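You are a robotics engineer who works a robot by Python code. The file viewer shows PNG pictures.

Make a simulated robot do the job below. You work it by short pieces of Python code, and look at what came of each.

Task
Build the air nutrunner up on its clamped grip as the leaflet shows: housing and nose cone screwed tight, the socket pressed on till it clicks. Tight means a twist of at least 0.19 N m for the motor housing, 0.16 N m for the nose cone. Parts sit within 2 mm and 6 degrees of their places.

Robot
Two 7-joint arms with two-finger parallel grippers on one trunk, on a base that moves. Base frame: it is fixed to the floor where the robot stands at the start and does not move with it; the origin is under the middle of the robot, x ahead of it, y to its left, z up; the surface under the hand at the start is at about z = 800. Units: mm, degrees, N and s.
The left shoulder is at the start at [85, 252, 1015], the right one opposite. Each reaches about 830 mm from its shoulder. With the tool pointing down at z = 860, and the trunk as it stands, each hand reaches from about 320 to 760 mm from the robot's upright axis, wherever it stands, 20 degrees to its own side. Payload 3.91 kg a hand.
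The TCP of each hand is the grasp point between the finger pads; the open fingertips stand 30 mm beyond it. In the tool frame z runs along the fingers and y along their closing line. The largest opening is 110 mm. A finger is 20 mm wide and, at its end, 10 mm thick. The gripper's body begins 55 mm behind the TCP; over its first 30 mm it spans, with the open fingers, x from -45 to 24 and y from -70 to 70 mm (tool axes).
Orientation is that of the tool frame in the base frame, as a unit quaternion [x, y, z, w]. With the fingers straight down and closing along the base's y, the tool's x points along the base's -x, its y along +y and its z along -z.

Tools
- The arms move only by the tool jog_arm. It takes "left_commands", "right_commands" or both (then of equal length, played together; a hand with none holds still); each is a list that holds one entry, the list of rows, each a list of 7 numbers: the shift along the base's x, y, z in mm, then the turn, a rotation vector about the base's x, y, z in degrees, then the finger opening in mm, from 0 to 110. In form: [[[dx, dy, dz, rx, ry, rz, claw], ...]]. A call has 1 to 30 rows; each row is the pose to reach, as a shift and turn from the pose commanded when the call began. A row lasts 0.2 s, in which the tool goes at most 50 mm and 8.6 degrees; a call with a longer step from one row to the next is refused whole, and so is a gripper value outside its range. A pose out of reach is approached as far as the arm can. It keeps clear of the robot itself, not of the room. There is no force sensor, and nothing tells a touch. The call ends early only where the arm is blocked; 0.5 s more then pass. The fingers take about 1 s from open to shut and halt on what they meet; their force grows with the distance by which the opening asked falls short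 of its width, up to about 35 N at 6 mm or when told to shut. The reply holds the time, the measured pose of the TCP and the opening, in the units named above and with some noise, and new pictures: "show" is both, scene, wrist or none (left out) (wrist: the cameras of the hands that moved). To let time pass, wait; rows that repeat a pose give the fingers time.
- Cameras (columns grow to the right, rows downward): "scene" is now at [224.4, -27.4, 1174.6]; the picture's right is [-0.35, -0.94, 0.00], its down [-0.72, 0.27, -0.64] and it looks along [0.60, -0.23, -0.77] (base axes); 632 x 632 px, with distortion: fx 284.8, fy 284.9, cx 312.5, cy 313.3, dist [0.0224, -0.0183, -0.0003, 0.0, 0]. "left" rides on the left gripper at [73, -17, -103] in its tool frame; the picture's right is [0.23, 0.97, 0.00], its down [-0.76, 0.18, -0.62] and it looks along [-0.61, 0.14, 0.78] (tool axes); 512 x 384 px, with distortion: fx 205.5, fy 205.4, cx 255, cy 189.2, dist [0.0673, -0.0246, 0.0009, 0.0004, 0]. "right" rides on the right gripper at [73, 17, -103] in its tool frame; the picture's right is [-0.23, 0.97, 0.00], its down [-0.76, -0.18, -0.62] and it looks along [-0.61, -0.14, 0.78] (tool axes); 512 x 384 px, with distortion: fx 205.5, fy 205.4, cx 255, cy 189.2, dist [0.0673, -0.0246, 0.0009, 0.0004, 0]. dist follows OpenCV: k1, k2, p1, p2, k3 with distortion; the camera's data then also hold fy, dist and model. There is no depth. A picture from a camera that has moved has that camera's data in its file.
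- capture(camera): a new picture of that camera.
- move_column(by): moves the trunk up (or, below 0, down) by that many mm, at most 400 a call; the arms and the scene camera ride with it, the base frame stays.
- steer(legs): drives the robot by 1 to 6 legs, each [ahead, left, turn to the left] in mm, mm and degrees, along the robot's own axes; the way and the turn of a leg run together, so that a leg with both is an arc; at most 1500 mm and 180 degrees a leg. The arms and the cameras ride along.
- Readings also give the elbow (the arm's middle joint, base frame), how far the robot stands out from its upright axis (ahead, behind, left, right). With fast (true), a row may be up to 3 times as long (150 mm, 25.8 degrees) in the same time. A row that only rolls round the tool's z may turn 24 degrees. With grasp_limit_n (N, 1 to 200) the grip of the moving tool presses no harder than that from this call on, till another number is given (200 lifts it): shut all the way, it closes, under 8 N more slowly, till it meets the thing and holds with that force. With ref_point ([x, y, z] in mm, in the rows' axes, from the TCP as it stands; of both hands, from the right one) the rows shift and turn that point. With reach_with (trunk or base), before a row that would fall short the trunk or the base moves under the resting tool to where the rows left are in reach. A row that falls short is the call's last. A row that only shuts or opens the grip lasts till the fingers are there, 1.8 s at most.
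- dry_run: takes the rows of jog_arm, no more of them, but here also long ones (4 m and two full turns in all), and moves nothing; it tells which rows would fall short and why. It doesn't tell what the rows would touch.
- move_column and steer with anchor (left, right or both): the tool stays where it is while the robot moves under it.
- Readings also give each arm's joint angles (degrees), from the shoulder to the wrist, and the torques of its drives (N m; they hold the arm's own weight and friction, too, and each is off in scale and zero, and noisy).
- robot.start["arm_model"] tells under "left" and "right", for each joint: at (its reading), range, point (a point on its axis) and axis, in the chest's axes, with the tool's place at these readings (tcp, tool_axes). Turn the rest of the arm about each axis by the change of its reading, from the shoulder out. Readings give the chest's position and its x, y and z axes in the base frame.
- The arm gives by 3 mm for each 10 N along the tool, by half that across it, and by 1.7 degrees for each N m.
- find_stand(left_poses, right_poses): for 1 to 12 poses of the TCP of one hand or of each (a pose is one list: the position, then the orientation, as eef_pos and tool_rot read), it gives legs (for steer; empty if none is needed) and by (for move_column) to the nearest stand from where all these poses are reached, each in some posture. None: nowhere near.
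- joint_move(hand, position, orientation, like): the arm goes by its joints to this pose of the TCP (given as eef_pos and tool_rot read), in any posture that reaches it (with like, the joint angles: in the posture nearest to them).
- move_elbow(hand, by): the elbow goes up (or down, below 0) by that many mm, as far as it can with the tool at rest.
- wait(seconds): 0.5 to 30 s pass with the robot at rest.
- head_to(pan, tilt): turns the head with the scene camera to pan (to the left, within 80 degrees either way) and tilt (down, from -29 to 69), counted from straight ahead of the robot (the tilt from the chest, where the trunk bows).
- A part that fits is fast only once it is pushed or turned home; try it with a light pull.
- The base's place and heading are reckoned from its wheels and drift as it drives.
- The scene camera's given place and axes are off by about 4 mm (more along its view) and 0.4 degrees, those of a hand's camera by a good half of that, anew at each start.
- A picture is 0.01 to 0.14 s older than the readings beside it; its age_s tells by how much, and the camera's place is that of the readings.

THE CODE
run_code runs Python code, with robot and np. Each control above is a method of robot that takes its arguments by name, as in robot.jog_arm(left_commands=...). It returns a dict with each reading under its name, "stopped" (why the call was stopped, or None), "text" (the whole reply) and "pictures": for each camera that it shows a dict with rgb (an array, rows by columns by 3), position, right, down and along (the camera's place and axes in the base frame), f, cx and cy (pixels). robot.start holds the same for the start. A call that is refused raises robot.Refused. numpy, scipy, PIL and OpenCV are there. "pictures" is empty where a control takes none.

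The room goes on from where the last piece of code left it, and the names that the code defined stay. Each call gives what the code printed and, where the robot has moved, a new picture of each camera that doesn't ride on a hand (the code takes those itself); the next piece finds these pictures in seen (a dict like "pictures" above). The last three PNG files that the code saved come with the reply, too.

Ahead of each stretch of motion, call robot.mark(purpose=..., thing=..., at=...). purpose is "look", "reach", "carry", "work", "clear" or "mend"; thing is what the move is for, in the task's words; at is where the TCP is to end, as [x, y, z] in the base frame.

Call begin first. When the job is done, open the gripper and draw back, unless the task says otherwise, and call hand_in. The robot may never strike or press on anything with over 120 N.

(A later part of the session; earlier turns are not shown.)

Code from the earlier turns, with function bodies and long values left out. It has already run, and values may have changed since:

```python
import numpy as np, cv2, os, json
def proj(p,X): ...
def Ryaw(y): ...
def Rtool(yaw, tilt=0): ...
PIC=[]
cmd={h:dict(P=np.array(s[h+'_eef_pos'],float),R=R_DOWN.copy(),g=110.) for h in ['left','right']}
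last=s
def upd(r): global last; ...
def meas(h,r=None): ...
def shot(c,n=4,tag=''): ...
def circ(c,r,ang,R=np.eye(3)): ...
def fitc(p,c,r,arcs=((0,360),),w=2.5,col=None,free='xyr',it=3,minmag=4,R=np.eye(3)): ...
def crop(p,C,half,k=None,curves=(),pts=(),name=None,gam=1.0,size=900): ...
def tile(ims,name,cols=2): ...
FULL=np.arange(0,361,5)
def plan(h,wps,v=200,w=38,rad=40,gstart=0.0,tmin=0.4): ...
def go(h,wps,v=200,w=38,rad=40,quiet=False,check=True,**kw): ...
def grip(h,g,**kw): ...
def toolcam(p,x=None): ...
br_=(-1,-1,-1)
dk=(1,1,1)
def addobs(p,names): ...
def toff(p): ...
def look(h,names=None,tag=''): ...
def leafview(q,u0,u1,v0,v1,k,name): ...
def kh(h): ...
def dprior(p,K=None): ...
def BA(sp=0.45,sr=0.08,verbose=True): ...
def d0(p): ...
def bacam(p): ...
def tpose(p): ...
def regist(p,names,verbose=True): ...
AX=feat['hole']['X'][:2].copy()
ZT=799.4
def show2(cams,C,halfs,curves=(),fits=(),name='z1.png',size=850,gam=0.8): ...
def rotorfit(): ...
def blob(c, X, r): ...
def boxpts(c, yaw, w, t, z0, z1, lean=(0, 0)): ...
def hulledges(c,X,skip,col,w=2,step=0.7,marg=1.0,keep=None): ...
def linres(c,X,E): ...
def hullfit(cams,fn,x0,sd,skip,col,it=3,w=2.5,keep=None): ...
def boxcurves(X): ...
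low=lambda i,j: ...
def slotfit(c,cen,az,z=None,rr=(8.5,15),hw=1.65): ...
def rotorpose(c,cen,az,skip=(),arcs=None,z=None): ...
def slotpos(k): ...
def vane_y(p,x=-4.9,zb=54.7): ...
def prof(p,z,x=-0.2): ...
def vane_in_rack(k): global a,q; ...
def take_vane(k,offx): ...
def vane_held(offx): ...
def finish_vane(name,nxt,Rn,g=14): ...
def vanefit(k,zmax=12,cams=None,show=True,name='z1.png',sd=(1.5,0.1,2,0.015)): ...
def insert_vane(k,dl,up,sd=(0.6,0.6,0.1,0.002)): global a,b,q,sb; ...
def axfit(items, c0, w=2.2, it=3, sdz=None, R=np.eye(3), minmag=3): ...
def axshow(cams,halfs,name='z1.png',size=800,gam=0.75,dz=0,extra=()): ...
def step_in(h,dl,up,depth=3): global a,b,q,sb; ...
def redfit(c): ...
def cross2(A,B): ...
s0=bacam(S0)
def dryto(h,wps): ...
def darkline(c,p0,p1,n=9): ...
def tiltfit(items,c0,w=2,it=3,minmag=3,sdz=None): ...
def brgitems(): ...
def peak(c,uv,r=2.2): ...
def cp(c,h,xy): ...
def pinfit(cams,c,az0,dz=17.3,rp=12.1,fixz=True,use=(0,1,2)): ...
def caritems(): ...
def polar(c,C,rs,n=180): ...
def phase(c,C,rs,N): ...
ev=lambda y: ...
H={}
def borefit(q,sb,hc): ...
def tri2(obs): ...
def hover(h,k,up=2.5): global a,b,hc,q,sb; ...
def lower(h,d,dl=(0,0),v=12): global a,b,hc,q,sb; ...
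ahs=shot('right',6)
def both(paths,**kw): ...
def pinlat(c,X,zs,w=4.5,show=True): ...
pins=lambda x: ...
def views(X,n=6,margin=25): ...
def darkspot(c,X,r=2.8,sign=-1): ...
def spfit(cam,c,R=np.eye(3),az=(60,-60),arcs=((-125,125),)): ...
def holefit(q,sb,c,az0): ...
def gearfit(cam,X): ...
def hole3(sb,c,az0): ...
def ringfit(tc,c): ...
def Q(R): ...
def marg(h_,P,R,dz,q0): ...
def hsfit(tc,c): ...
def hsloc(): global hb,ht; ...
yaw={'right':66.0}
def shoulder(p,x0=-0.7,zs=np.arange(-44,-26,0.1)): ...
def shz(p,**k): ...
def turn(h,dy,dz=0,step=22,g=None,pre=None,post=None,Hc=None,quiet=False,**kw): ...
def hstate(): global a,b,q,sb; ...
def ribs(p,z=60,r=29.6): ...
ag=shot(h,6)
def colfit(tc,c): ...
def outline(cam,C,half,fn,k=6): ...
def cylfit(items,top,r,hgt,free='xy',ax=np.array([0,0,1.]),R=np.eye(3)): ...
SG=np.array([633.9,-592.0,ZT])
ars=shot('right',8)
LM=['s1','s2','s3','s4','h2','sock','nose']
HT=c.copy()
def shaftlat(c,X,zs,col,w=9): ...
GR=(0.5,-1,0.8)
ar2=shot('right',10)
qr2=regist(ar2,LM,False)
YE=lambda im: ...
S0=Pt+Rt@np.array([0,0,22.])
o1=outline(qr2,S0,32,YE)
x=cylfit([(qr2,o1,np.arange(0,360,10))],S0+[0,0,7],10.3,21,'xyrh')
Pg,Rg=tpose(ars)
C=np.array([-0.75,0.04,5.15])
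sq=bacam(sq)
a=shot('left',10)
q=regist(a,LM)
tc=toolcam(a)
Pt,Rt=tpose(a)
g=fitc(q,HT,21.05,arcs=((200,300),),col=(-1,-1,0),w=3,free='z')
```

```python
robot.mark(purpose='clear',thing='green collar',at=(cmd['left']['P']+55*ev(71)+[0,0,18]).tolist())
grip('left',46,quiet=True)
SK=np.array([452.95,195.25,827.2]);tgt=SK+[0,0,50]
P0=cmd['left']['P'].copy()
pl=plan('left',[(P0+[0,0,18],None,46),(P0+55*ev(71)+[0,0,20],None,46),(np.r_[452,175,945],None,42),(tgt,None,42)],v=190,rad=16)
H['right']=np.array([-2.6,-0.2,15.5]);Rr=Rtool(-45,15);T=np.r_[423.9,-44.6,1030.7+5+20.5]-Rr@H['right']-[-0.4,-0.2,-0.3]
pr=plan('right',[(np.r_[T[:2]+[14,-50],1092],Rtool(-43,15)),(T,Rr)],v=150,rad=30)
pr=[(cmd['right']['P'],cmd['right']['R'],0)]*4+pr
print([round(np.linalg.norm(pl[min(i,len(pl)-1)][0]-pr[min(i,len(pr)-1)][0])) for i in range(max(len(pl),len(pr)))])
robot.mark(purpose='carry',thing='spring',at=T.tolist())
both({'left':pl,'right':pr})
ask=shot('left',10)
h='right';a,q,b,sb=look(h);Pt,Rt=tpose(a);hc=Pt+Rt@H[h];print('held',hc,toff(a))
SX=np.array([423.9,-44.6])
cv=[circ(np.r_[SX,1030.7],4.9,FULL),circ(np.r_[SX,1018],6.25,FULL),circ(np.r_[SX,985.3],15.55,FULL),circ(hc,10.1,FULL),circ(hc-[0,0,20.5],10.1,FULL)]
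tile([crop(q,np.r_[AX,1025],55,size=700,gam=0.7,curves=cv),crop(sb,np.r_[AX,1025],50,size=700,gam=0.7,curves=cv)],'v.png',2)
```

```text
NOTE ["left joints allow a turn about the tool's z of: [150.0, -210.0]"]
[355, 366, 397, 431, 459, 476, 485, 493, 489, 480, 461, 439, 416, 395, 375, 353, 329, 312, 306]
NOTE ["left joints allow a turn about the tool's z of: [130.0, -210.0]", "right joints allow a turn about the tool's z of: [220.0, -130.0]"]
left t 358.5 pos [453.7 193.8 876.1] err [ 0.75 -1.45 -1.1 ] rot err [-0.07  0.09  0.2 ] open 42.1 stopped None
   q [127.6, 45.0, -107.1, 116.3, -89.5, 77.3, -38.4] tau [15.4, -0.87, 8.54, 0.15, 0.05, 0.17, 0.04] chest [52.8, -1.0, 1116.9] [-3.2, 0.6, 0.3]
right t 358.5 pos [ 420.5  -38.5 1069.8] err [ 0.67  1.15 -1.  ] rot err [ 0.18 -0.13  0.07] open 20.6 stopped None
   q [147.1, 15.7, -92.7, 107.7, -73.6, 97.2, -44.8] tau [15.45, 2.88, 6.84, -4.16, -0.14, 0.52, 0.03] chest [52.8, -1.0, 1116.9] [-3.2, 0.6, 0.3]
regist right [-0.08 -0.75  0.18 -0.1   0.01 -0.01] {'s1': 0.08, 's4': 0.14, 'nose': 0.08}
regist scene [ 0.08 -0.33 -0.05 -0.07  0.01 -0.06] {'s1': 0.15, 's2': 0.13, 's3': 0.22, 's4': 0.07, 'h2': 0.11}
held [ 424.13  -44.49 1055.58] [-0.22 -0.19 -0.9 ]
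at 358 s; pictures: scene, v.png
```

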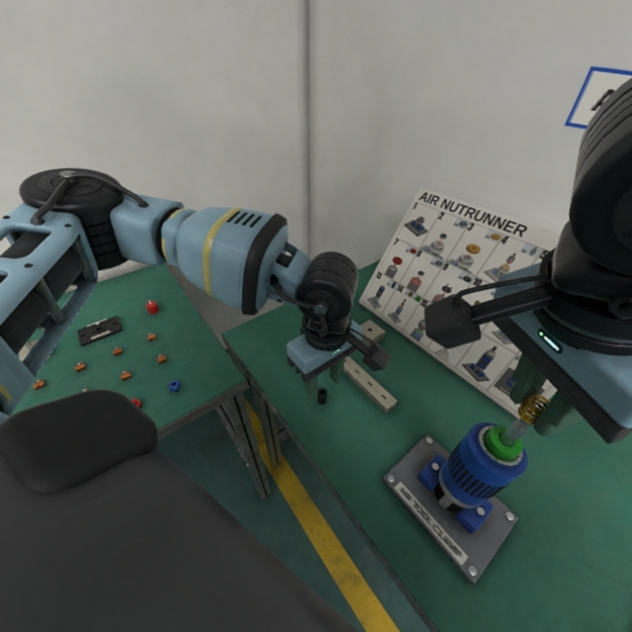

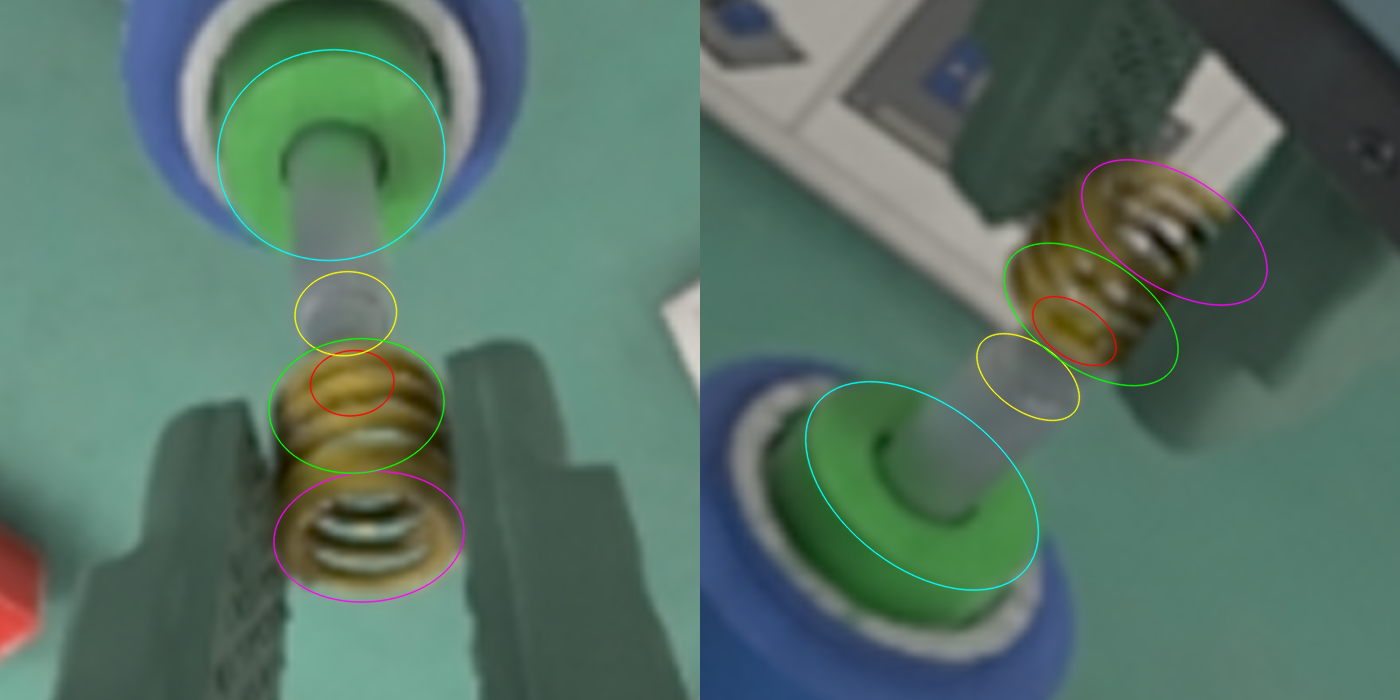

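```python
X=np.r_[SX,0]
X1,n1=shaftlat(q,X,[1003,1006,1009,1012],(1,-1,0.6));X2,n2=shaftlat(sb,X,[1003,1006,1009],(1,-1,0.6))
SXm=np.linalg.solve([n1[:2],n2[:2]],[n1[:2]@X1[:2],n2[:2]@X2[:2]]);print(SXm)
c=axfit([(q,0,15.55,((30,230),),(-0.3,-1,0)),(sb,0,15.55,((70,260),),(-0.3,-1,0))],np.r_[SX,985.3])
lower(h,hc[2]-20.5-1021.5,(-0.1,0),v=14)
cv=[circ(np.r_[SX,1030.7],4.9,FULL),circ(np.r_[SX,1018],6.25,FULL),circ(np.r_[SX,985.3],15.55,FULL),circ(hc,10.1,FULL),circ(hc-[0,0,20.5],10.1,FULL)]
tile([crop(q,np.r_[AX,1025],55,size=700,gam=0.7,curves=cv),crop(sb,np.r_[AX,1025],50,size=700,gam=0.7,curves=cv)],'v.png',2)
```

```text
edges -5.63 5.78 [0.81 0.59 0.  ]
edges -5.99 5.78 [0.39 0.92 0.  ]
[424.15 -44.82]
axfit [424.6  -44.95 985.44] ['0.02/36', '0.00/39']
NOTE ["right joints allow a turn about the tool's z of: [220.0, -130.0]"]
regist right [ 0.11 -0.35 -0.72  0.02 -0.01  0.07] {'s1': 0.07, 's4': 0.07, 'nose': 0.19}
regist scene [ 0.03 -0.31 -0.   -0.07  0.01 -0.06] {'s1': 0.16, 's2': 0.12, 's3': 0.23, 's4': 0.06, 'h2': 0.13}
went down 13.56 of 13.58 dtau [-0.64  0.39  0.06  0.5  -0.07 -0.15 -0.04] [-0.06 -0.66 -0.88] held [ 424.18  -44.98 1042.02]
at 360 s; pictures: scene, v.png
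```

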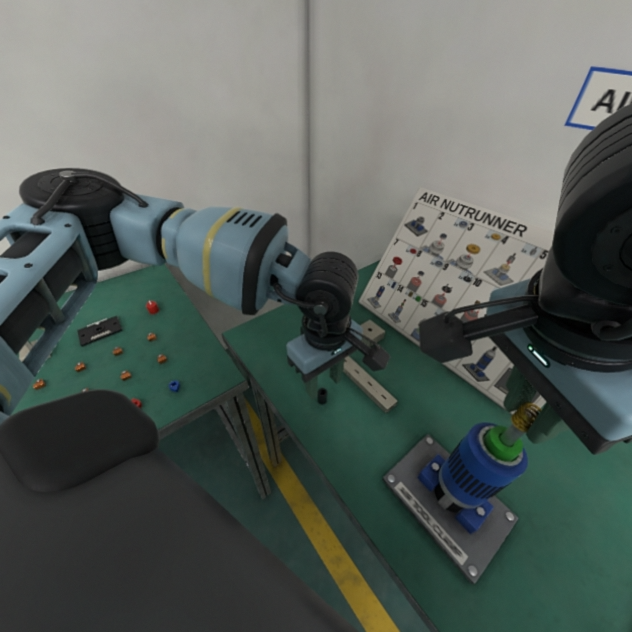

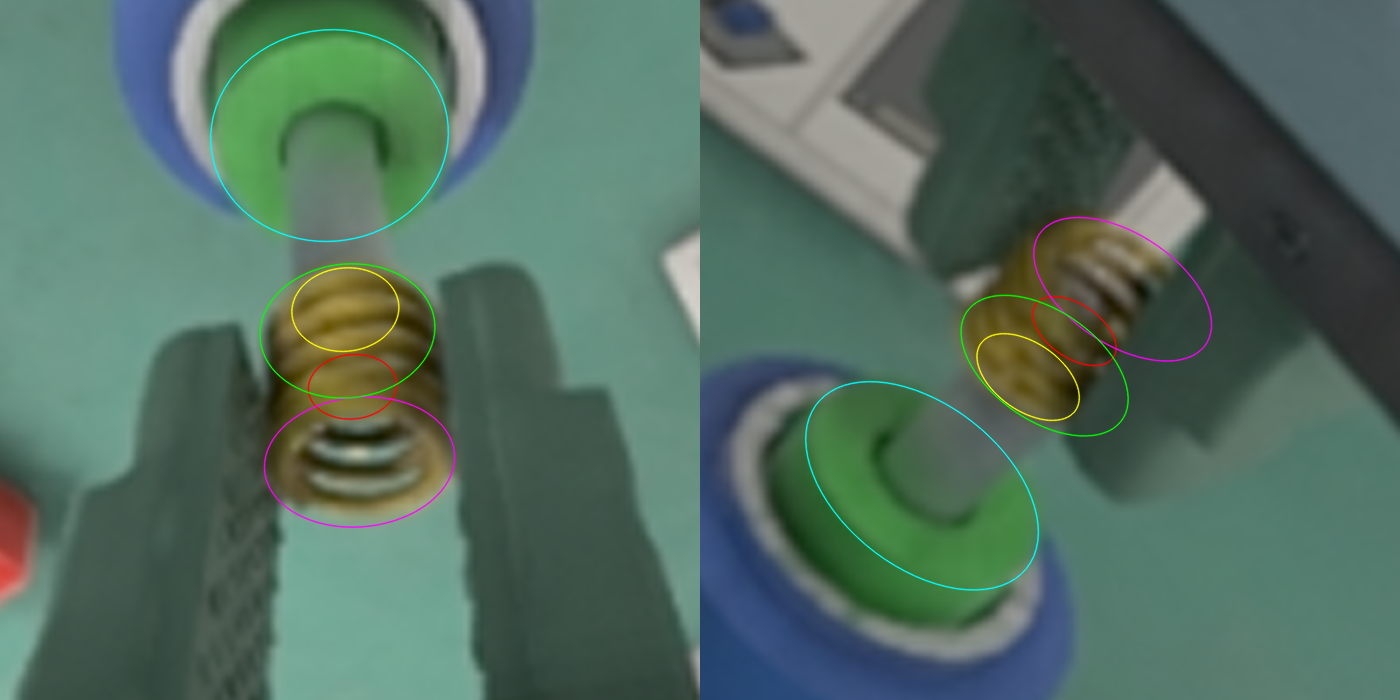

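```python
H['right']=np.array([-1.8,-0.2,15.3]);a_b=a
dz=step_in(h,[0.4,-0.35],3.0,depth=4.5)
def spring_in_tool(p):
    cam=bacam(p);Pt,Rt=tpose(p);S0=Pt+Rt@H['right'];o1=outline(cam,S0-[0,0,10],32,YE);x=cylfit([(cam,o1,np.arange(0,360,10))],S0,9.8,20.4,'xy');return Rt.T@(x[:3]-Pt)
s1,s2=spring_in_tool(a_b),spring_in_tool(a);print(s1,s2)
Pt,Rt=tpose(a);hc=Pt+Rt@H[h];print('held',hc)
if dz>6.8 and np.linalg.norm(s1-s2)<0.6:
    lower(h,hc[2]-20.5-985.9,(0.05,0),v=22);print(spring_in_tool(a))
cv=[circ(np.r_[SX,1030.7],4.9,FULL),circ(np.r_[SX,1018],6.25,FULL),circ(np.r_[SX,985.3],15.55,FULL),circ(hc,10.1,FULL),circ(hc-[0,0,20.5],10.1,FULL)]
tile([crop(q,np.r_[AX,1005],55,size=700,gam=0.7,curves=cv),crop(sb,np.r_[AX,1005],50,size=700,gam=0.7,curves=cv)],'v.png',2)
```

```text
NOTE ["right joints allow a turn about the tool's z of: [220.0, -130.0]"]
regist right [ 0.06 -0.62 -0.22 -0.02 -0.01  0.05] {'s1': 0.02, 's4': 0.14, 'nose': 0.15}
regist scene [ 0.05 -0.31 -0.02 -0.07  0.01 -0.05] {'s1': 0.14, 's2': 0.13, 's3': 0.21, 's4': 0.05, 'h2': 0.13}
went down 7.18 of 7.50 dtau [ 0.07 -0.72  0.12  0.18 -0.01  0.01  0.02] [-0.25 -0.71 -0.56]
cyl [ 424.17  -44.34 1042.01    9.8    20.4 ] rms 0.8
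cyl [ 424.52  -45.09 1034.84    9.8    20.4 ] rms 0.79
[-2.15  0.24 15.4 ] [-2.47  0.08 15.48]
held [ 423.83  -44.8  1034.84]
NOTE ["right joints allow a turn about the tool's z of: [220.0, -130.0]"]
regist right [-0.04 -0.82 -0.41 -0.03  0.02  0.09] {'s1': 0.1, 's4': 0.19, 'nose': 0.29}
regist scene [ 0.09 -0.3  -0.04 -0.07  0.   -0.06] {'s1': 0.16, 's2': 0.14, 's3': 0.24, 's4': 0.04, 'h2': 0.13}
went down 28.28 of 28.44 dtau [-1.12 -0.81 -0.9   0.31  0.11 -0.12  0.02] [-0.54 -1.22 -0.39] held [ 423.59  -45.31 1006.57]
cyl [ 425.11  -45.56 1006.57    9.8    20.4 ] rms 3.08
[-3.    0.69 15.63]
at 364 s; pictures: scene, v.png
```

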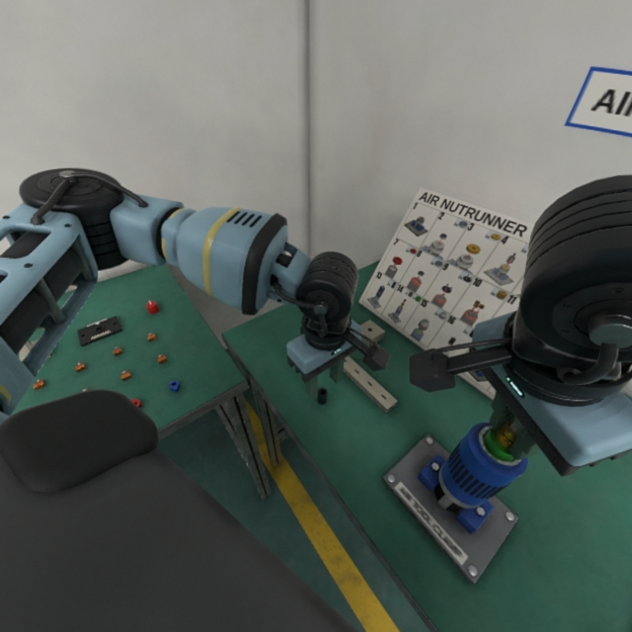

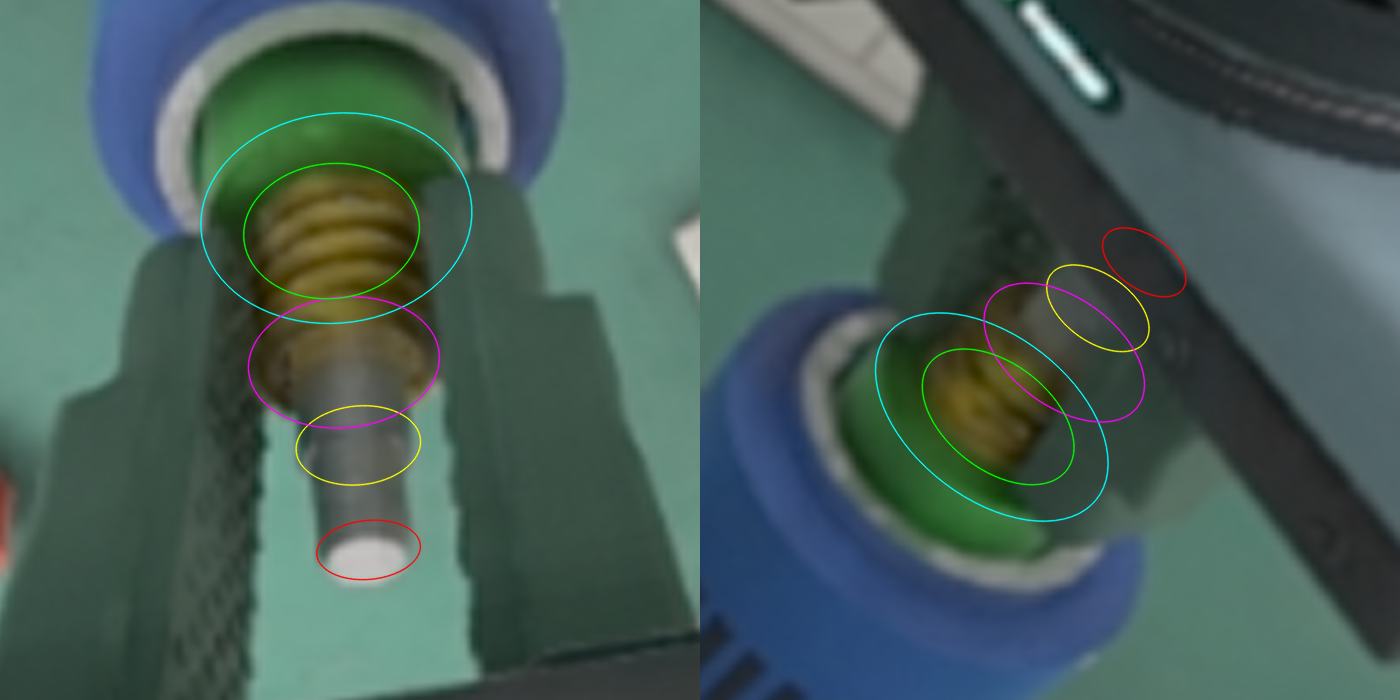

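```python
lower(h,1.3,(0.1,0.15),v=4)
NC=np.array([315.5,-263.1,ZT])
vs=views(NC+[0,0,20],8,margin=35);print(vs)
cv=[circ(NC,29,FULL),circ(NC+[0,0,45.5],13,FULL)]
cams=[bacam(PIC[v[1]]) for v in vs[:5]]+[s0]
tile([crop(c_,NC+[0,0,20],55*c_['f']/np.linalg.norm(c_['position']-NC),size=500,gam=0.8,curves=cv) for c_ in cams],'v.png',3)
print(last['trunk travel left (down, up)'])
for dz in (0,50,90,120,140):
    for z in (832,890):
        q_,e,m=marg('right',(315.5,-263,z),Ryaw(-30),dz,np.array([112,68,-95,135,-100,85,-76.]));print(dz,z,q_.round(0),round(e,1))
print(dryto('right',[(np.r_[380,-160,1040],Ryaw(-45)),(np.r_[315.5,-263,890],Ryaw(-30)),(np.r_[315.5,-263,832],Ryaw(-30))]))
```

```text
NOTE ["right joints allow a turn about the tool's z of: [220.0, -130.0]"]
regist right [ 0.09 -0.73 -0.56 -0.01  0.    0.12] {'s1': 0.07, 's4': 0.12, 'nose': 0.24}
regist scene [ 0.09 -0.28 -0.08 -0.07  0.01 -0.04] {'s1': 0.14, 's2': 0.14, 's3': 0.14, 's4': 0.06, 'h2': 0.11}
went down -0.11 of 1.30 dtau [ 0.   -0.15 -0.14  0.18  0.19 -0.13 -0.04] [-0.71 -1.43  1.02] held [ 423.54  -45.39 1006.69]
[(np.float64(1.51), 20, 'scene', array([454., 389.])), (np.float64(1.52), 0, 'scene', array([454., 390.])), (np.float64(1.52), 4, 'scene', array([453., 390.])), (np.float64(1.52), 7, 'scene', array([453., 390.])), (np.float64(1.52), 10, 'scene', array([453., 389.])), (np.float64(1.52), 12, 'scene', array([453., 390.])), (np.float64(1.52), 14, 'scene', array([453., 390.])), (np.float64(1.52), 16, 'scene', array([454., 390.]))]
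[-371.0, 144.0]
0 832 [ 103.   68.  -93.  141. -106.   84.  -76.] 8.1
0 890 [106.  68. -83. 141. -93.  92. -77.] 17.3
50 832 [ 102.   66. -102.  139. -117.   77.  -73.] 0.0
50 890 [ 103.   68.  -91.  141. -104.   85.  -76.] 9.9
90 832 [  97.   64. -105.  135. -123.   73.  -73.] 0.0
90 890 [ 104.   67. -101.  141. -114.   79.  -73.] 0.0
120 832 [  94.   62. -106.  131. -126.   70.  -73.] 0.0
120 890 [ 100.   66. -103.  138. -119.   76.  -73.] 0.0
140 832 [  91.   61. -107.  128. -129.   68.  -73.] 0.0
140 890 [  98.   65. -104.  136. -122.   74.  -73.] 0.0
right hand would fall short: row 2, 3 (row 2: joint 4 at its end (1 is at the shoulder); short by 30.0 mm and 2.0 degrees; another posture of the arm reaches the last pose; with reach_with the robot looks for a place from which the rows are in reach)
at 365 s; pictures: scene, v.png
```

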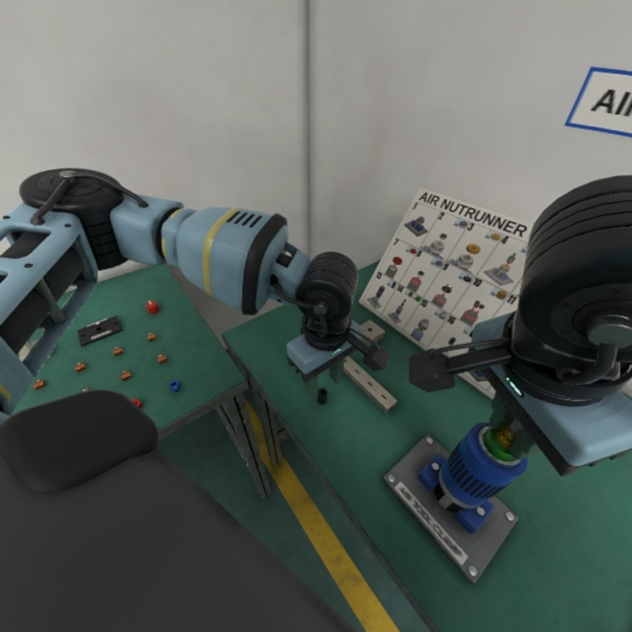

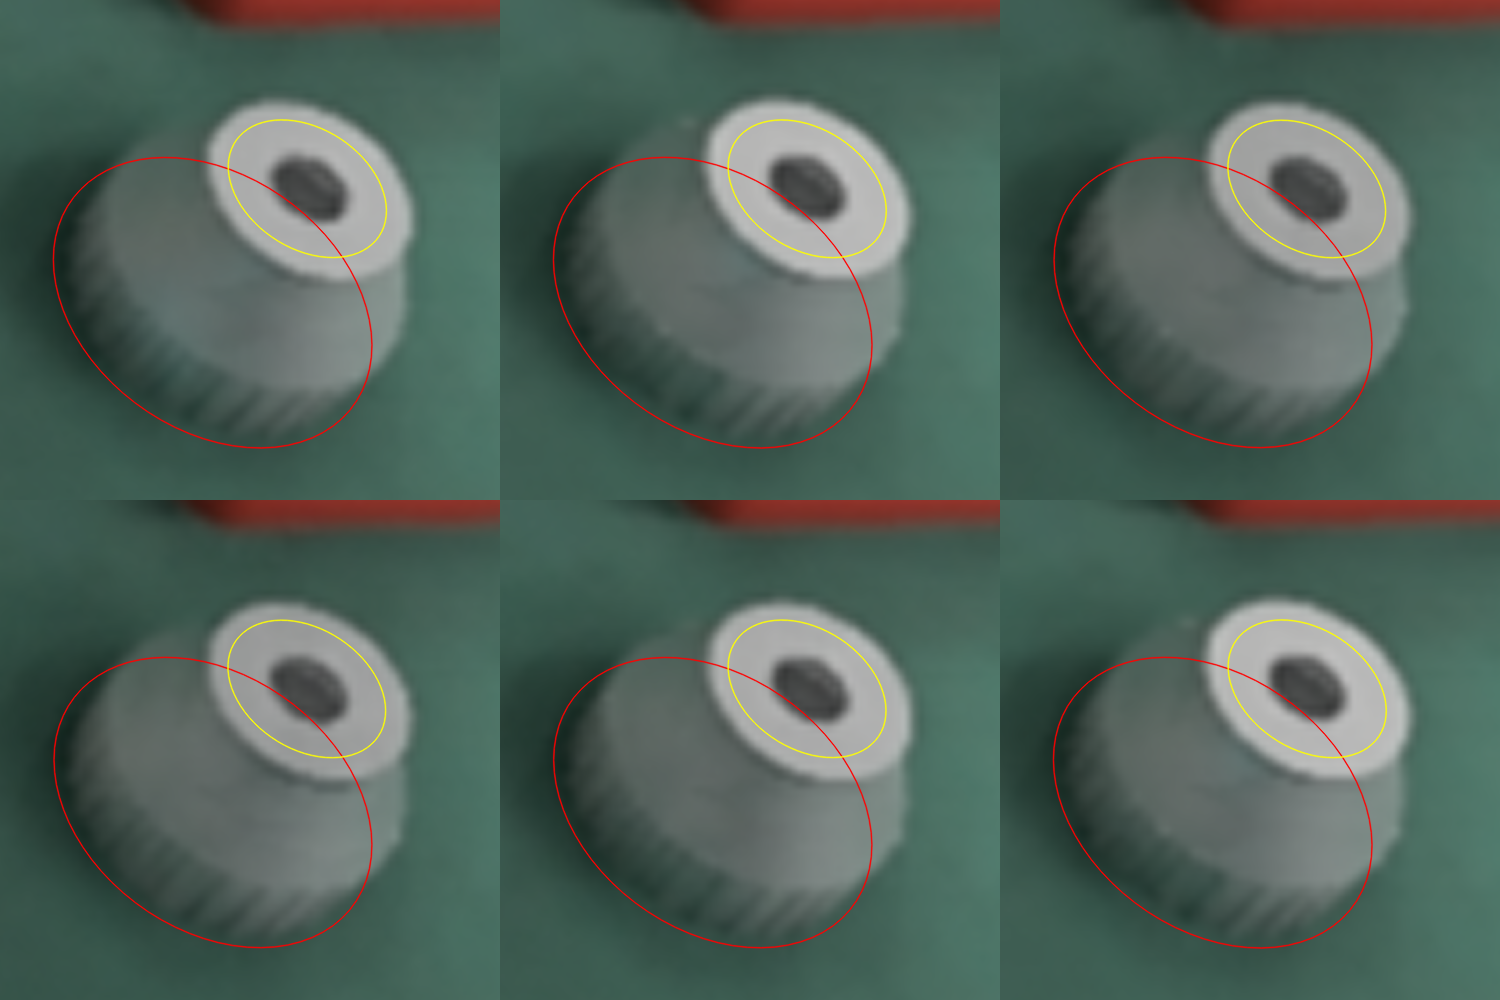

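```python
Zt=825.
def topview(cam,C,half,z,k=3):
    g=np.arange(-half,half,1/k);U,V=np.meshgrid(g,g);W=np.stack([C[0]-V,C[1]-U,np.full_like(U,z)],-1);uv=proj(cam,W.reshape(-1,3)).reshape(*U.shape,2)
    im=cv2.remap(cam['f32'].astype(np.float32),uv[...,0].astype(np.float32),uv[...,1].astype(np.float32),cv2.INTER_LINEAR);im=np.clip(im,0,255).astype(np.uint8).copy()
    for r_ in (26.5,45): cv2.circle(im,(int(half*k),int(half*k)),int(r_*k),(255,255,0),1)
    return im
ch=bacam(ahs)
tile([topview(s0,NC,130,Zt),topview(ch,NC,130,Zt)],'v.png',2)
```

```text
at 365 s; pictures: v.png
```

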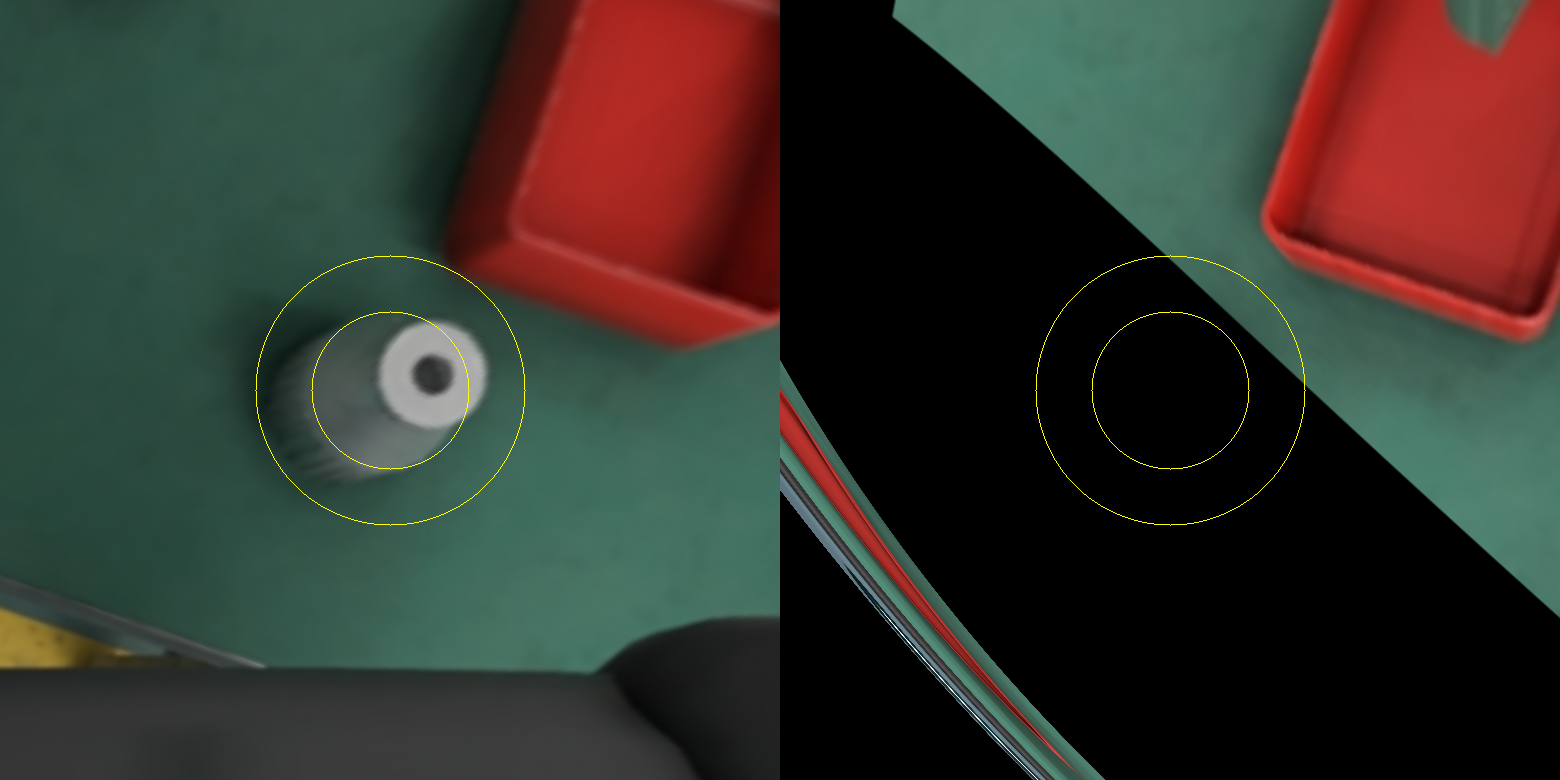

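```python
robot.mark(purpose='clear',thing='spring',at=(cmd['right']['P']+45*ev(-45)+[0,0,10]).tolist())
grip('right',36,quiet=True)
P0=cmd['right']['P'].copy()
robot.mark(purpose='reach',thing='nose cone',at=[315.5,-263,890])
go('right',[(P0+42*ev(-60)+[0,0,8],None,36),(np.r_[405,-190,975],Ryaw(-35),72)],v=150,rad=25)
b=shot('scene',10);sb6=regist(b,LM);crop(sb6,np.r_[AX,985],50,size=700,name='v.png')
e0={h_:meas(h_)[0]-cmd[h_]['P'] for h_ in cmd}
r=robot.move_column(by=110,anchor='both');upd(r);print(r['text'])
for h_ in cmd: print(h_,e0[h_],meas(h_)[0]-cmd[h_]['P'])
print(dryto('right',[(np.r_[340,-245,915],Ryaw(-35)),(np.r_[315.5,-263,888],Ryaw(-35)),(np.r_[315.5,-263,832],Ryaw(-35)),(np.r_[315.5,-263,870],Ryaw(-35)),(np.r_[380,-190,960],Ryaw(-15)),(np.r_[420,-110,1075],Ryaw(30)),(np.r_[424,-44,1075],Ryaw(64)),(np.r_[424,-44,997],Ryaw(64))]))
```

```text
NOTE ["right joints allow a turn about the tool's z of: [220.0, -130.0]"]
NOTE ["right joints allow a turn about the tool's z of: [240.0, -100.0]"]
right t 367.7 pos [ 404.1 -190.8  975.4] err [-0.9 -0.8  0.4] rot err [ 0.29  0.15 -0.06] open 72.2 stopped None
   q [133.9, 48.8, -96.1, 125.8, -79.0, 88.3, -68.5] tau [13.76, -0.91, 7.3, -2.45, 0.14, 0.3, -0.05] chest [51.7, 0.0, 1118.8] [-3.2, 0.6, 0.3]
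regist scene [-0.02 -0.27  0.11 -0.07  0.01 -0.04] {'s1': 0.16, 's2': 0.14, 's3': 0.16, 's4': 0.06, 'h2': 0.12}
time: 370.0
left_eef_pos: [452.6, 195.3, 876.0]
left_tool_rot: [-0.582, 0.813, 0.0, -0.002]
left_opening: 42.1
left_joint angles: [104.6, 37.1, -116.6, 101.1, -96.2, 63.5, -43.3]
left_joint torques: [16.69, -0.1, 8.12, 1.04, 0.03, 0.19, 0.13]
left_elbow: [313.4, 432.5, 1207.8]
right_eef_pos: [403.0, -190.0, 973.7]
right_tool_rot: [0.302, 0.953, 0.0, -0.002]
right_opening: 72.2
right_joint angles: [113.8, 44.0, -111.1, 117.6, -91.6, 73.7, -72.1]
right_joint torques: [15.52, 0.93, 7.48, -0.74, 0.08, 0.3, 0.0]
right_elbow: [290.1, -464.0, 1250.8]
trunk travel left (down, up): [-481.0, 34.0]
robot x, y, heading: [-3.2, 0.6, 0.3]
stands out: [513.0, 280.0, 509.0, 536.0]
chest position: [13.7, 0.5, 1229.9]
chest axes: [[0.9635, 0.0, -0.2678], [0.0, 1.0, 0.0], [0.2678, 0.0, 0.9635]]
head pan, tilt: [34.1, 42.0]
left [ 0.65 -1.25 -1.  ] [-0.35  0.05 -1.2 ]
right [-0.9 -0.8  0.4] [-2.   0.  -1.3]
every row is in reach
at 370 s; pictures: scene, v.png
```

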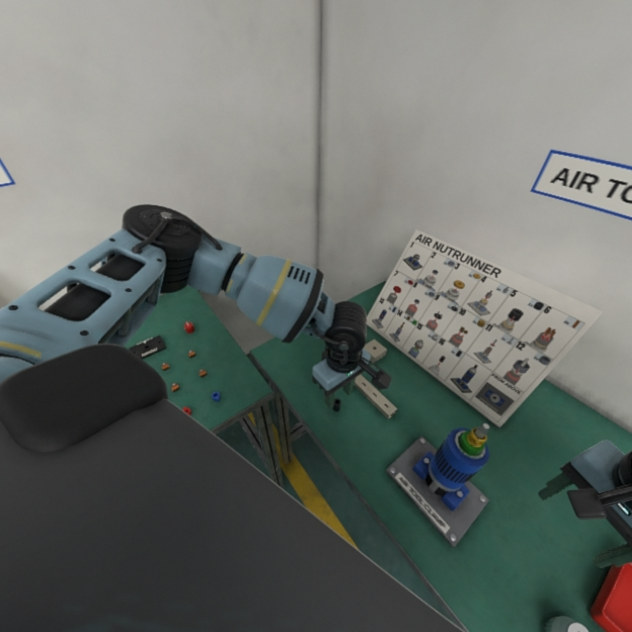

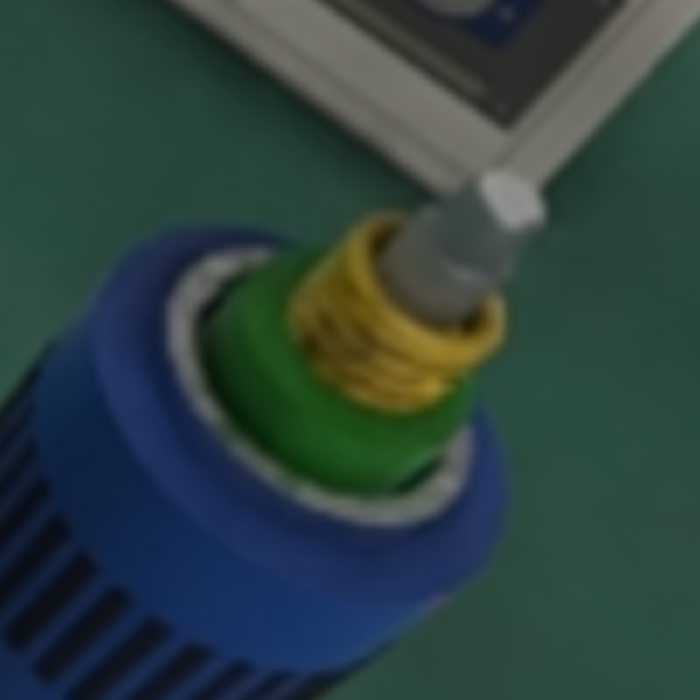

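```python
h='right';robot.mark(purpose='reach',thing='nose cone',at=[315.5,-263,886])
go(h,[(np.r_[335,-248,918],None,72),(np.r_[315.5,-263.1,886],None,72)],v=130,rad=20)
a,q,b,sb=look(h);print(toff(a),meas(h)[0]-cmd[h]['P'])
g=fitc(q,NC+[0,0,45.5],17,col=br_,w=4);print(g['c'],g['r'],g['rms'])
g2=fitc(q,NC+[0,0,45.5],6.6,col=dk,w=3);print(g2['c'],g2['r'],g2['rms'])
crop(q,NC+[0,0,25],75,size=800,gam=0.8,curves=[circ(g['c'],g['r'],FULL),circ(np.r_[g['c'][:2],ZT],26.5,FULL),circ(np.r_[g['c'][:2],ZT+19],26.5,FULL)],name='v.png')
```

```text
NOTE ["right joints allow a turn about the tool's z of: [250.0, -110.0]"]
right t 372.0 pos [ 315.4 -263.9  885.4] err [-0.1 -0.8 -0.6] rot err [ 0.14  0.07 -0.17] open 72.2 stopped None
   q [103.6, 59.5, -121.0, 130.3, -112.4, 66.5, -69.2] tau [11.38, 1.26, 5.74, 1.26, -0.05, 0.28, 0.03] chest [9.6, -0.3, 1232.8] [-3.2, 0.6, 0.3]
regist right [-0.18 -0.6  -0.23 -0.05  0.03 -0.03] {'s2': 0.02, 'nose': 0.01}
regist scene [ 0.04 -0.24  0.12 -0.06 -0.03 -0.05] {'s3': 0.1, 's4': 0.08}
[-0.42 -0.79 -1.1 ] [-0.1 -0.8 -0.6]
[ 315.45 -263.04  844.9 ] 16.660991867312607 0.08245832852703142
[ 315.49 -263.12  844.9 ] 6.489959189119537 0.08175800384885243
at 372 s; pictures: scene, v.png
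```

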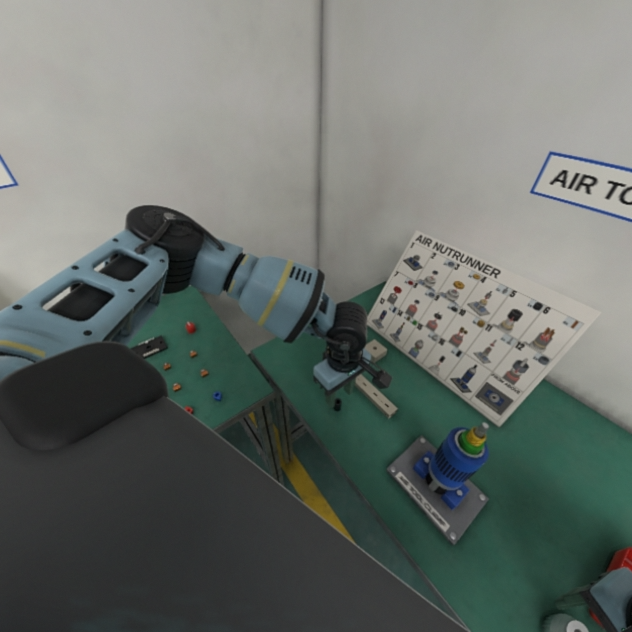

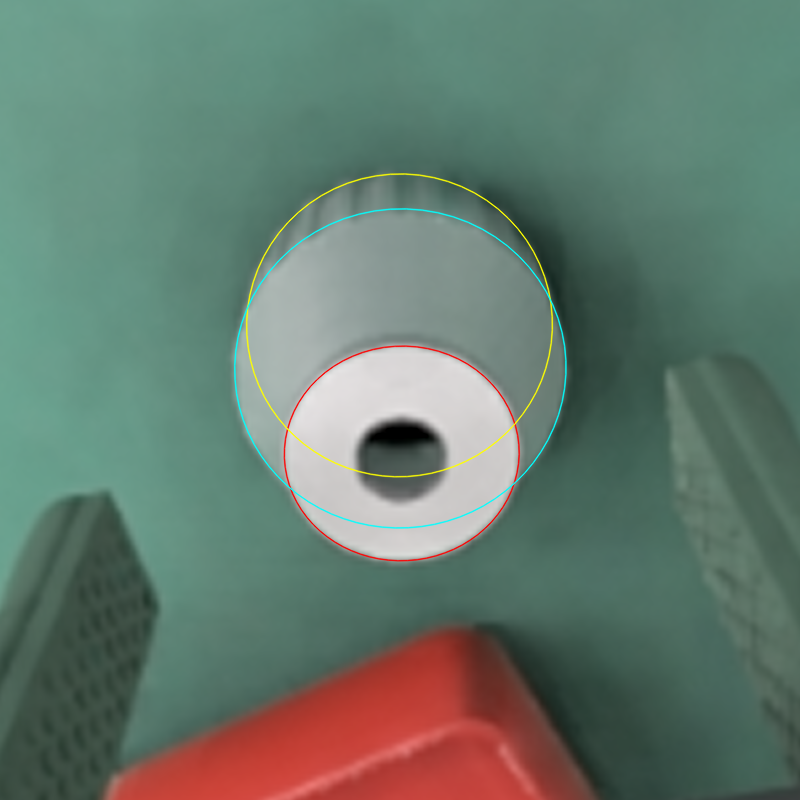

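```python
TR=np.array([315.47,-263.08,833.4])-np.array([-0.4,-0.7,-0.8])
go(h,[(np.r_[TR[:2],865],None,68),(TR,None,68)],v=65,rad=6,quiet=True)
grip(h,0,grasp_limit_n=32)
ag=shot(h,6);qg=regist(ag,LM)
LM=['s1','s2','s3','s4','h2','sock']
robot.mark(purpose='carry',thing='nose cone',at=(TR+[0,0,42]).tolist())
go(h,[(TR+[3,3,42],None)],v=70)
a=shot(h,8);zt=tpose(ag)[0][2]-844.9;print(zt,toff(ag))
def ncfit(tc,c):
    g=fitc(tc,c,16.66,col=br_,w=3,free='xyz');g2=fitc(tc,c,16.66,col=br_,w=3,free='xyr');print('xyz',g['c'],'xyr',g2['c'],round(g2['r'],2),round(g2['rms'],2));return g
g0=ncfit(toolcam(ag),np.array([0,0,zt]));g=ncfit(toolcam(a),np.array([0,0,zt]))
tile([crop(toolcam(p),g0['c']+[0,0,18],85,size=700,gam=0.8,curves=[circ(gg['c'],gg['r'],FULL),circ(gg['c']+[0,0,45.5],26.5,FULL),circ(gg['c']+[0,0,26.5],26.5,FULL)]) for p,gg in ((ag,g0),(a,g))],'v.png',2)
```

```text
NOTE ["right joints allow a turn about the tool's z of: [250.0, -110.0]"]
NOTE ["right joints allow a turn about the tool's z of: [250.0, -110.0]"]
right t 374.7 pos [ 314.8 -263.6  833.6] err [-1.07 -1.22 -0.6 ] rot err [ 0.25  0.04 -0.17] open 50.7 stopped None
   q [97.9, 56.0, -123.6, 124.8, -118.6, 61.0, -67.4] tau [11.72, 2.39, 5.56, 1.38, 0.07, 0.24, -0.03] chest [12.2, 0.7, 1231.8] [-3.2, 0.6, 0.3]
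regist right [ 0.14 -0.25  0.23 -0.02 -0.01 -0.  ] {'nose': 0.02}
NOTE ["right joints allow a turn about the tool's z of: [250.0, -110.0]"]
right t 376.3 pos [ 319.2 -259.8  876.1] err [ 0.33 -0.42 -0.1 ] rot err [ 0.25  0.04 -0.17] open 50.7 stopped None
   q [102.5, 58.2, -121.0, 129.0, -113.3, 65.7, -68.6] tau [11.64, 1.02, 6.01, 1.14, -0.05, 0.29, 0.02] chest [12.2, 0.7, 1231.8] [-3.2, 0.6, 0.3]
-11.691057942535167 [-0.65 -0.39 -0.99]
xyz [  0.02  -0.02 -12.24] xyr [ -0.42  -0.12 -11.69] 16.76 0.07
xyz [  0.09  -0.01 -12.35] xyr [ -0.44  -0.12 -11.69] 16.78 0.07
at 376 s; pictures: scene, v.png
```

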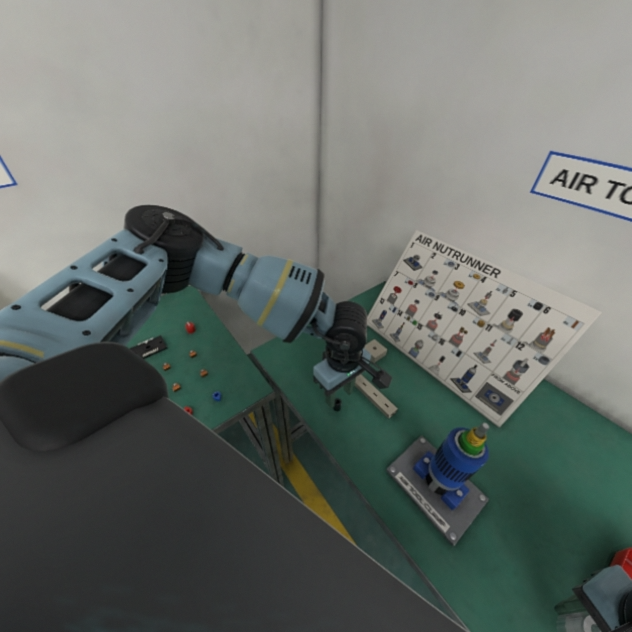

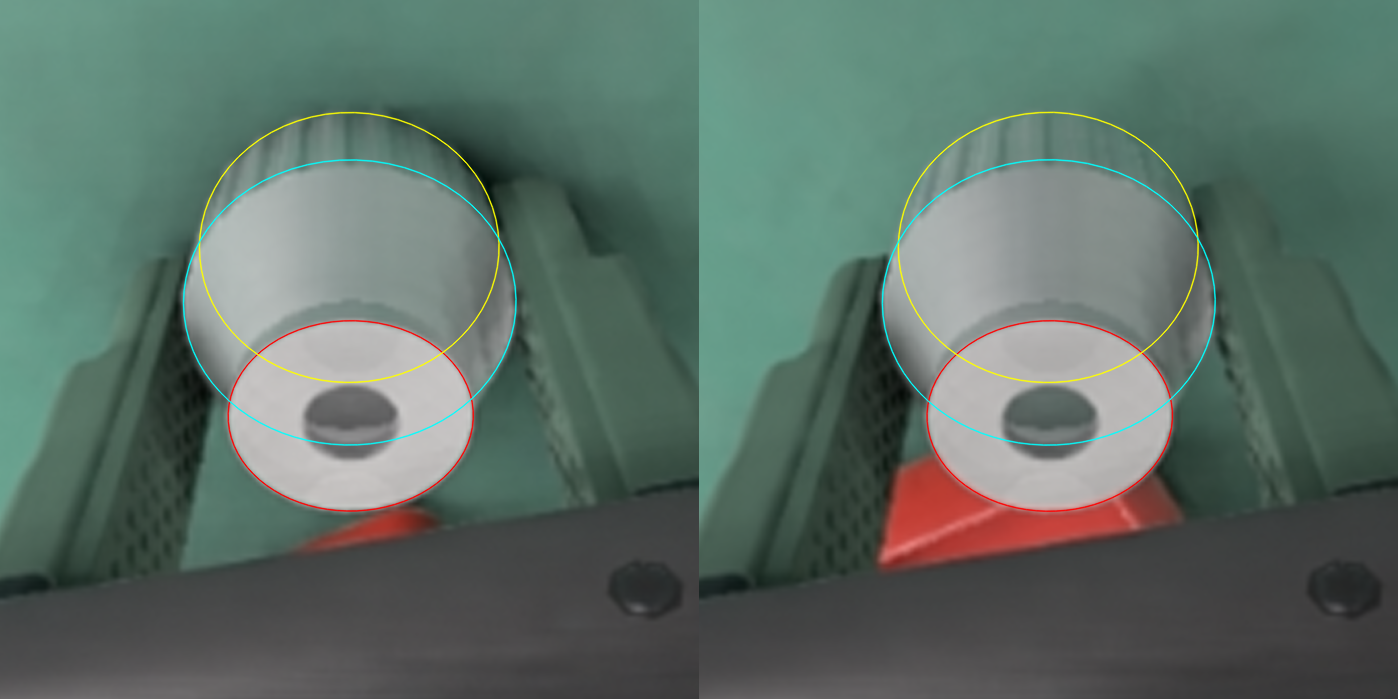

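```python
H['right']=np.array([-0.2,-0.07,-11.95]);NB=H['right']+[0,0,45.5]
Rr=Ryaw(66);T=np.r_[424.1,-44.5,995]-Rr@NB-[-0.4,-0.3,-0.6]
robot.mark(purpose='carry',thing='nose cone',at=T.tolist())
go(h,[(np.r_[375,-205,960],Ryaw(-8)),(np.r_[418,-118,1080],Ryaw(42)),(np.r_[T[:2],1080],Ryaw(62)),(np.r_[T[:2],1058],Rr),(T,Rr)],v=130,rad=14)
yaw['right']=66.0
a,q,b,sb=look(h);Pt,Rt=tpose(a);hc=Pt+Rt@H[h];print('top',hc,toff(a));g=ncfit(toolcam(a),H[h])
cv=[circ(np.r_[SXm,1030.7],4.9,FULL),circ(HT,21.05,FULL),circ(HT-[0,0,8.05],29.2,FULL),circ(hc,16.7,FULL),circ(hc-[0,0,45.5],26.5,FULL)]
tile([crop(q,np.r_[AX,1010],85,size=700,gam=0.7,curves=cv),crop(sb,np.r_[AX,1000],40,size=700,gam=0.7,curves=cv)],'v.png',2)
```

```text
NOTE ["right joints allow a turn about the tool's z of: [360.0, 0.0]"]
right t 380.6 pos [ 424.5  -44.6 1029. ] err [ 0.15 -0.25 -0.15] rot err [ 0.32 -0.07 -0.08] open 50.7 stopped None
   q [115.8, 20.1, -103.6, 103.5, -82.6, 78.0, -164.5] tau [16.96, 1.48, 7.82, -2.08, 0.03, 0.23, -0.07] chest [11.7, -0.3, 1230.8] [-3.2, 0.6, 0.3]
regist right [-0.22 -0.4  -0.17 -0.07  0.02 -0.03] {'s2': 0.13, 's3': 0.07, 's4': 0.15, 'h2': 0.17}
regist scene [ 0.19 -0.23 -0.2  -0.08  0.   -0.01] {'s1': 0.22, 's3': 0.21, 's4': 0.06, 'h2': 0.2}
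top [ 424.13  -44.63 1040.34] [-0.36 -0.4  -0.76]
xyz [ -0.03  -0.05 -12.14] xyr [ -0.18  -0.08 -11.95] 16.69 0.07
at 381 s; pictures: scene, v.png
```

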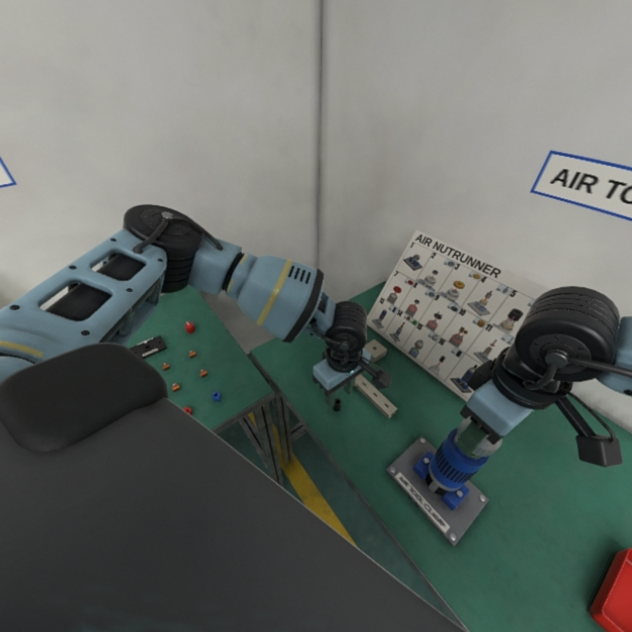

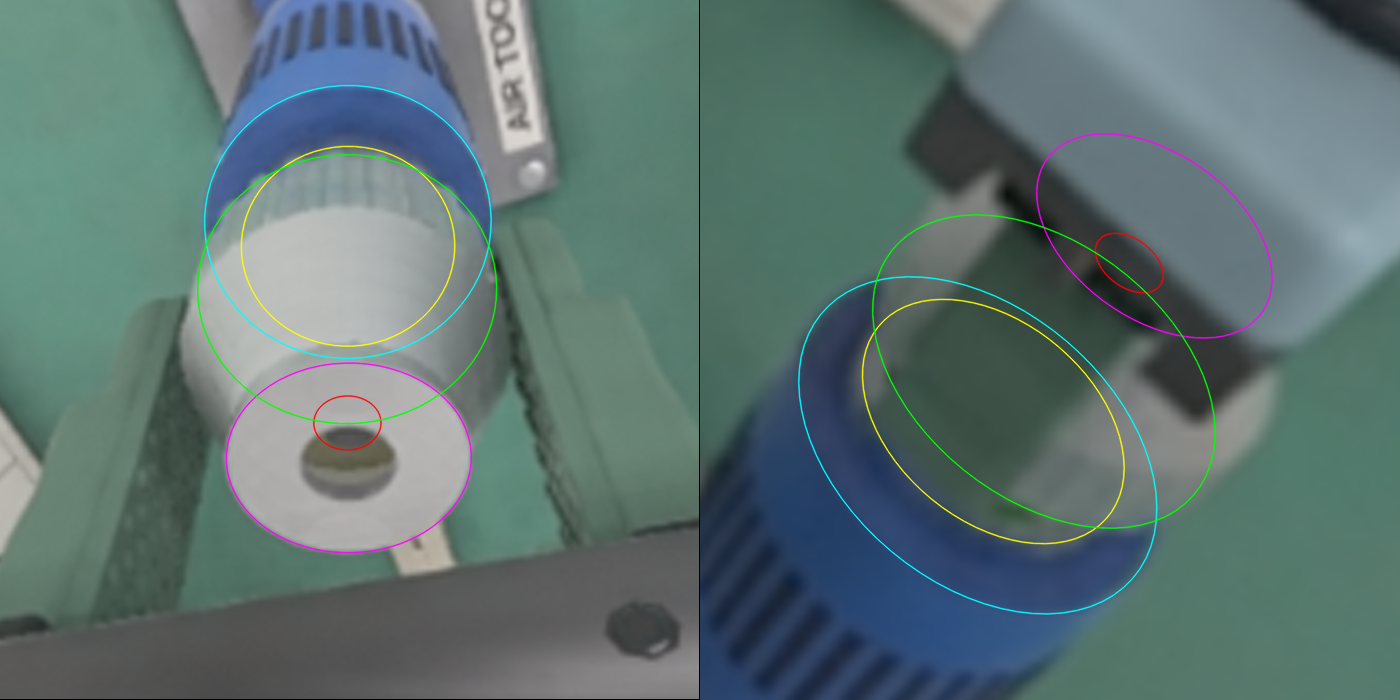

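```python
lower(h,14.5,(0.0,0.15),v=14);g=ncfit(toolcam(a),H[h])
gh=fitc(q,HT-[0,0,8.05],29.2,arcs=((175,315),),col=(0,1,1),w=2.5,free='xy');print('housing',gh['c'],gh['n'],gh['rms'])
X1,n1=shaftlat(q,np.r_[AX,0],[880,890,935,945,955],(-0.3,-0.7,1),w=34);print(X1)
cv=[circ(np.r_[SXm,1030.7],4.9,FULL),circ(HT-[0,0,8.05],29.2,FULL)]
tile([crop(q,np.r_[AX,1010],85,size=700,gam=0.7,curves=cv),crop(q,hc,28,size=700,gam=0.7)],'v.png',2)
```

```text
NOTE ["right joints allow a turn about the tool's z of: [360.0, 0.0]"]
regist right [-0.24 -0.2   0.02 -0.03  0.03 -0.04] {'s2': 0.14, 's3': 0.13, 's4': 0.15, 'h2': 0.17}
regist scene [ 0.21 -0.23 -0.26 -0.07 -0.   -0.01] {'s1': 0.24, 's3': 0.23, 's4': 0.07, 'h2': 0.17}
went down 14.14 of 14.50 dtau [ 0.38 -0.37  0.03  0.26 -0.06 -0.01  0.06] [-0.27 -0.51 -0.41] held [ 424.21  -44.58 1026.19]
xyz [ -0.05  -0.05 -12.13] xyr [ -0.19  -0.08 -11.95] 16.69 0.07
housing [423.96 -43.77 965.79] 35 0.06556748229619394
edges -31.1 31.39 [-0.81  0.59  0.  ]
[423.76 -44.21   0.  ]
at 382 s; pictures: scene, v.png
```

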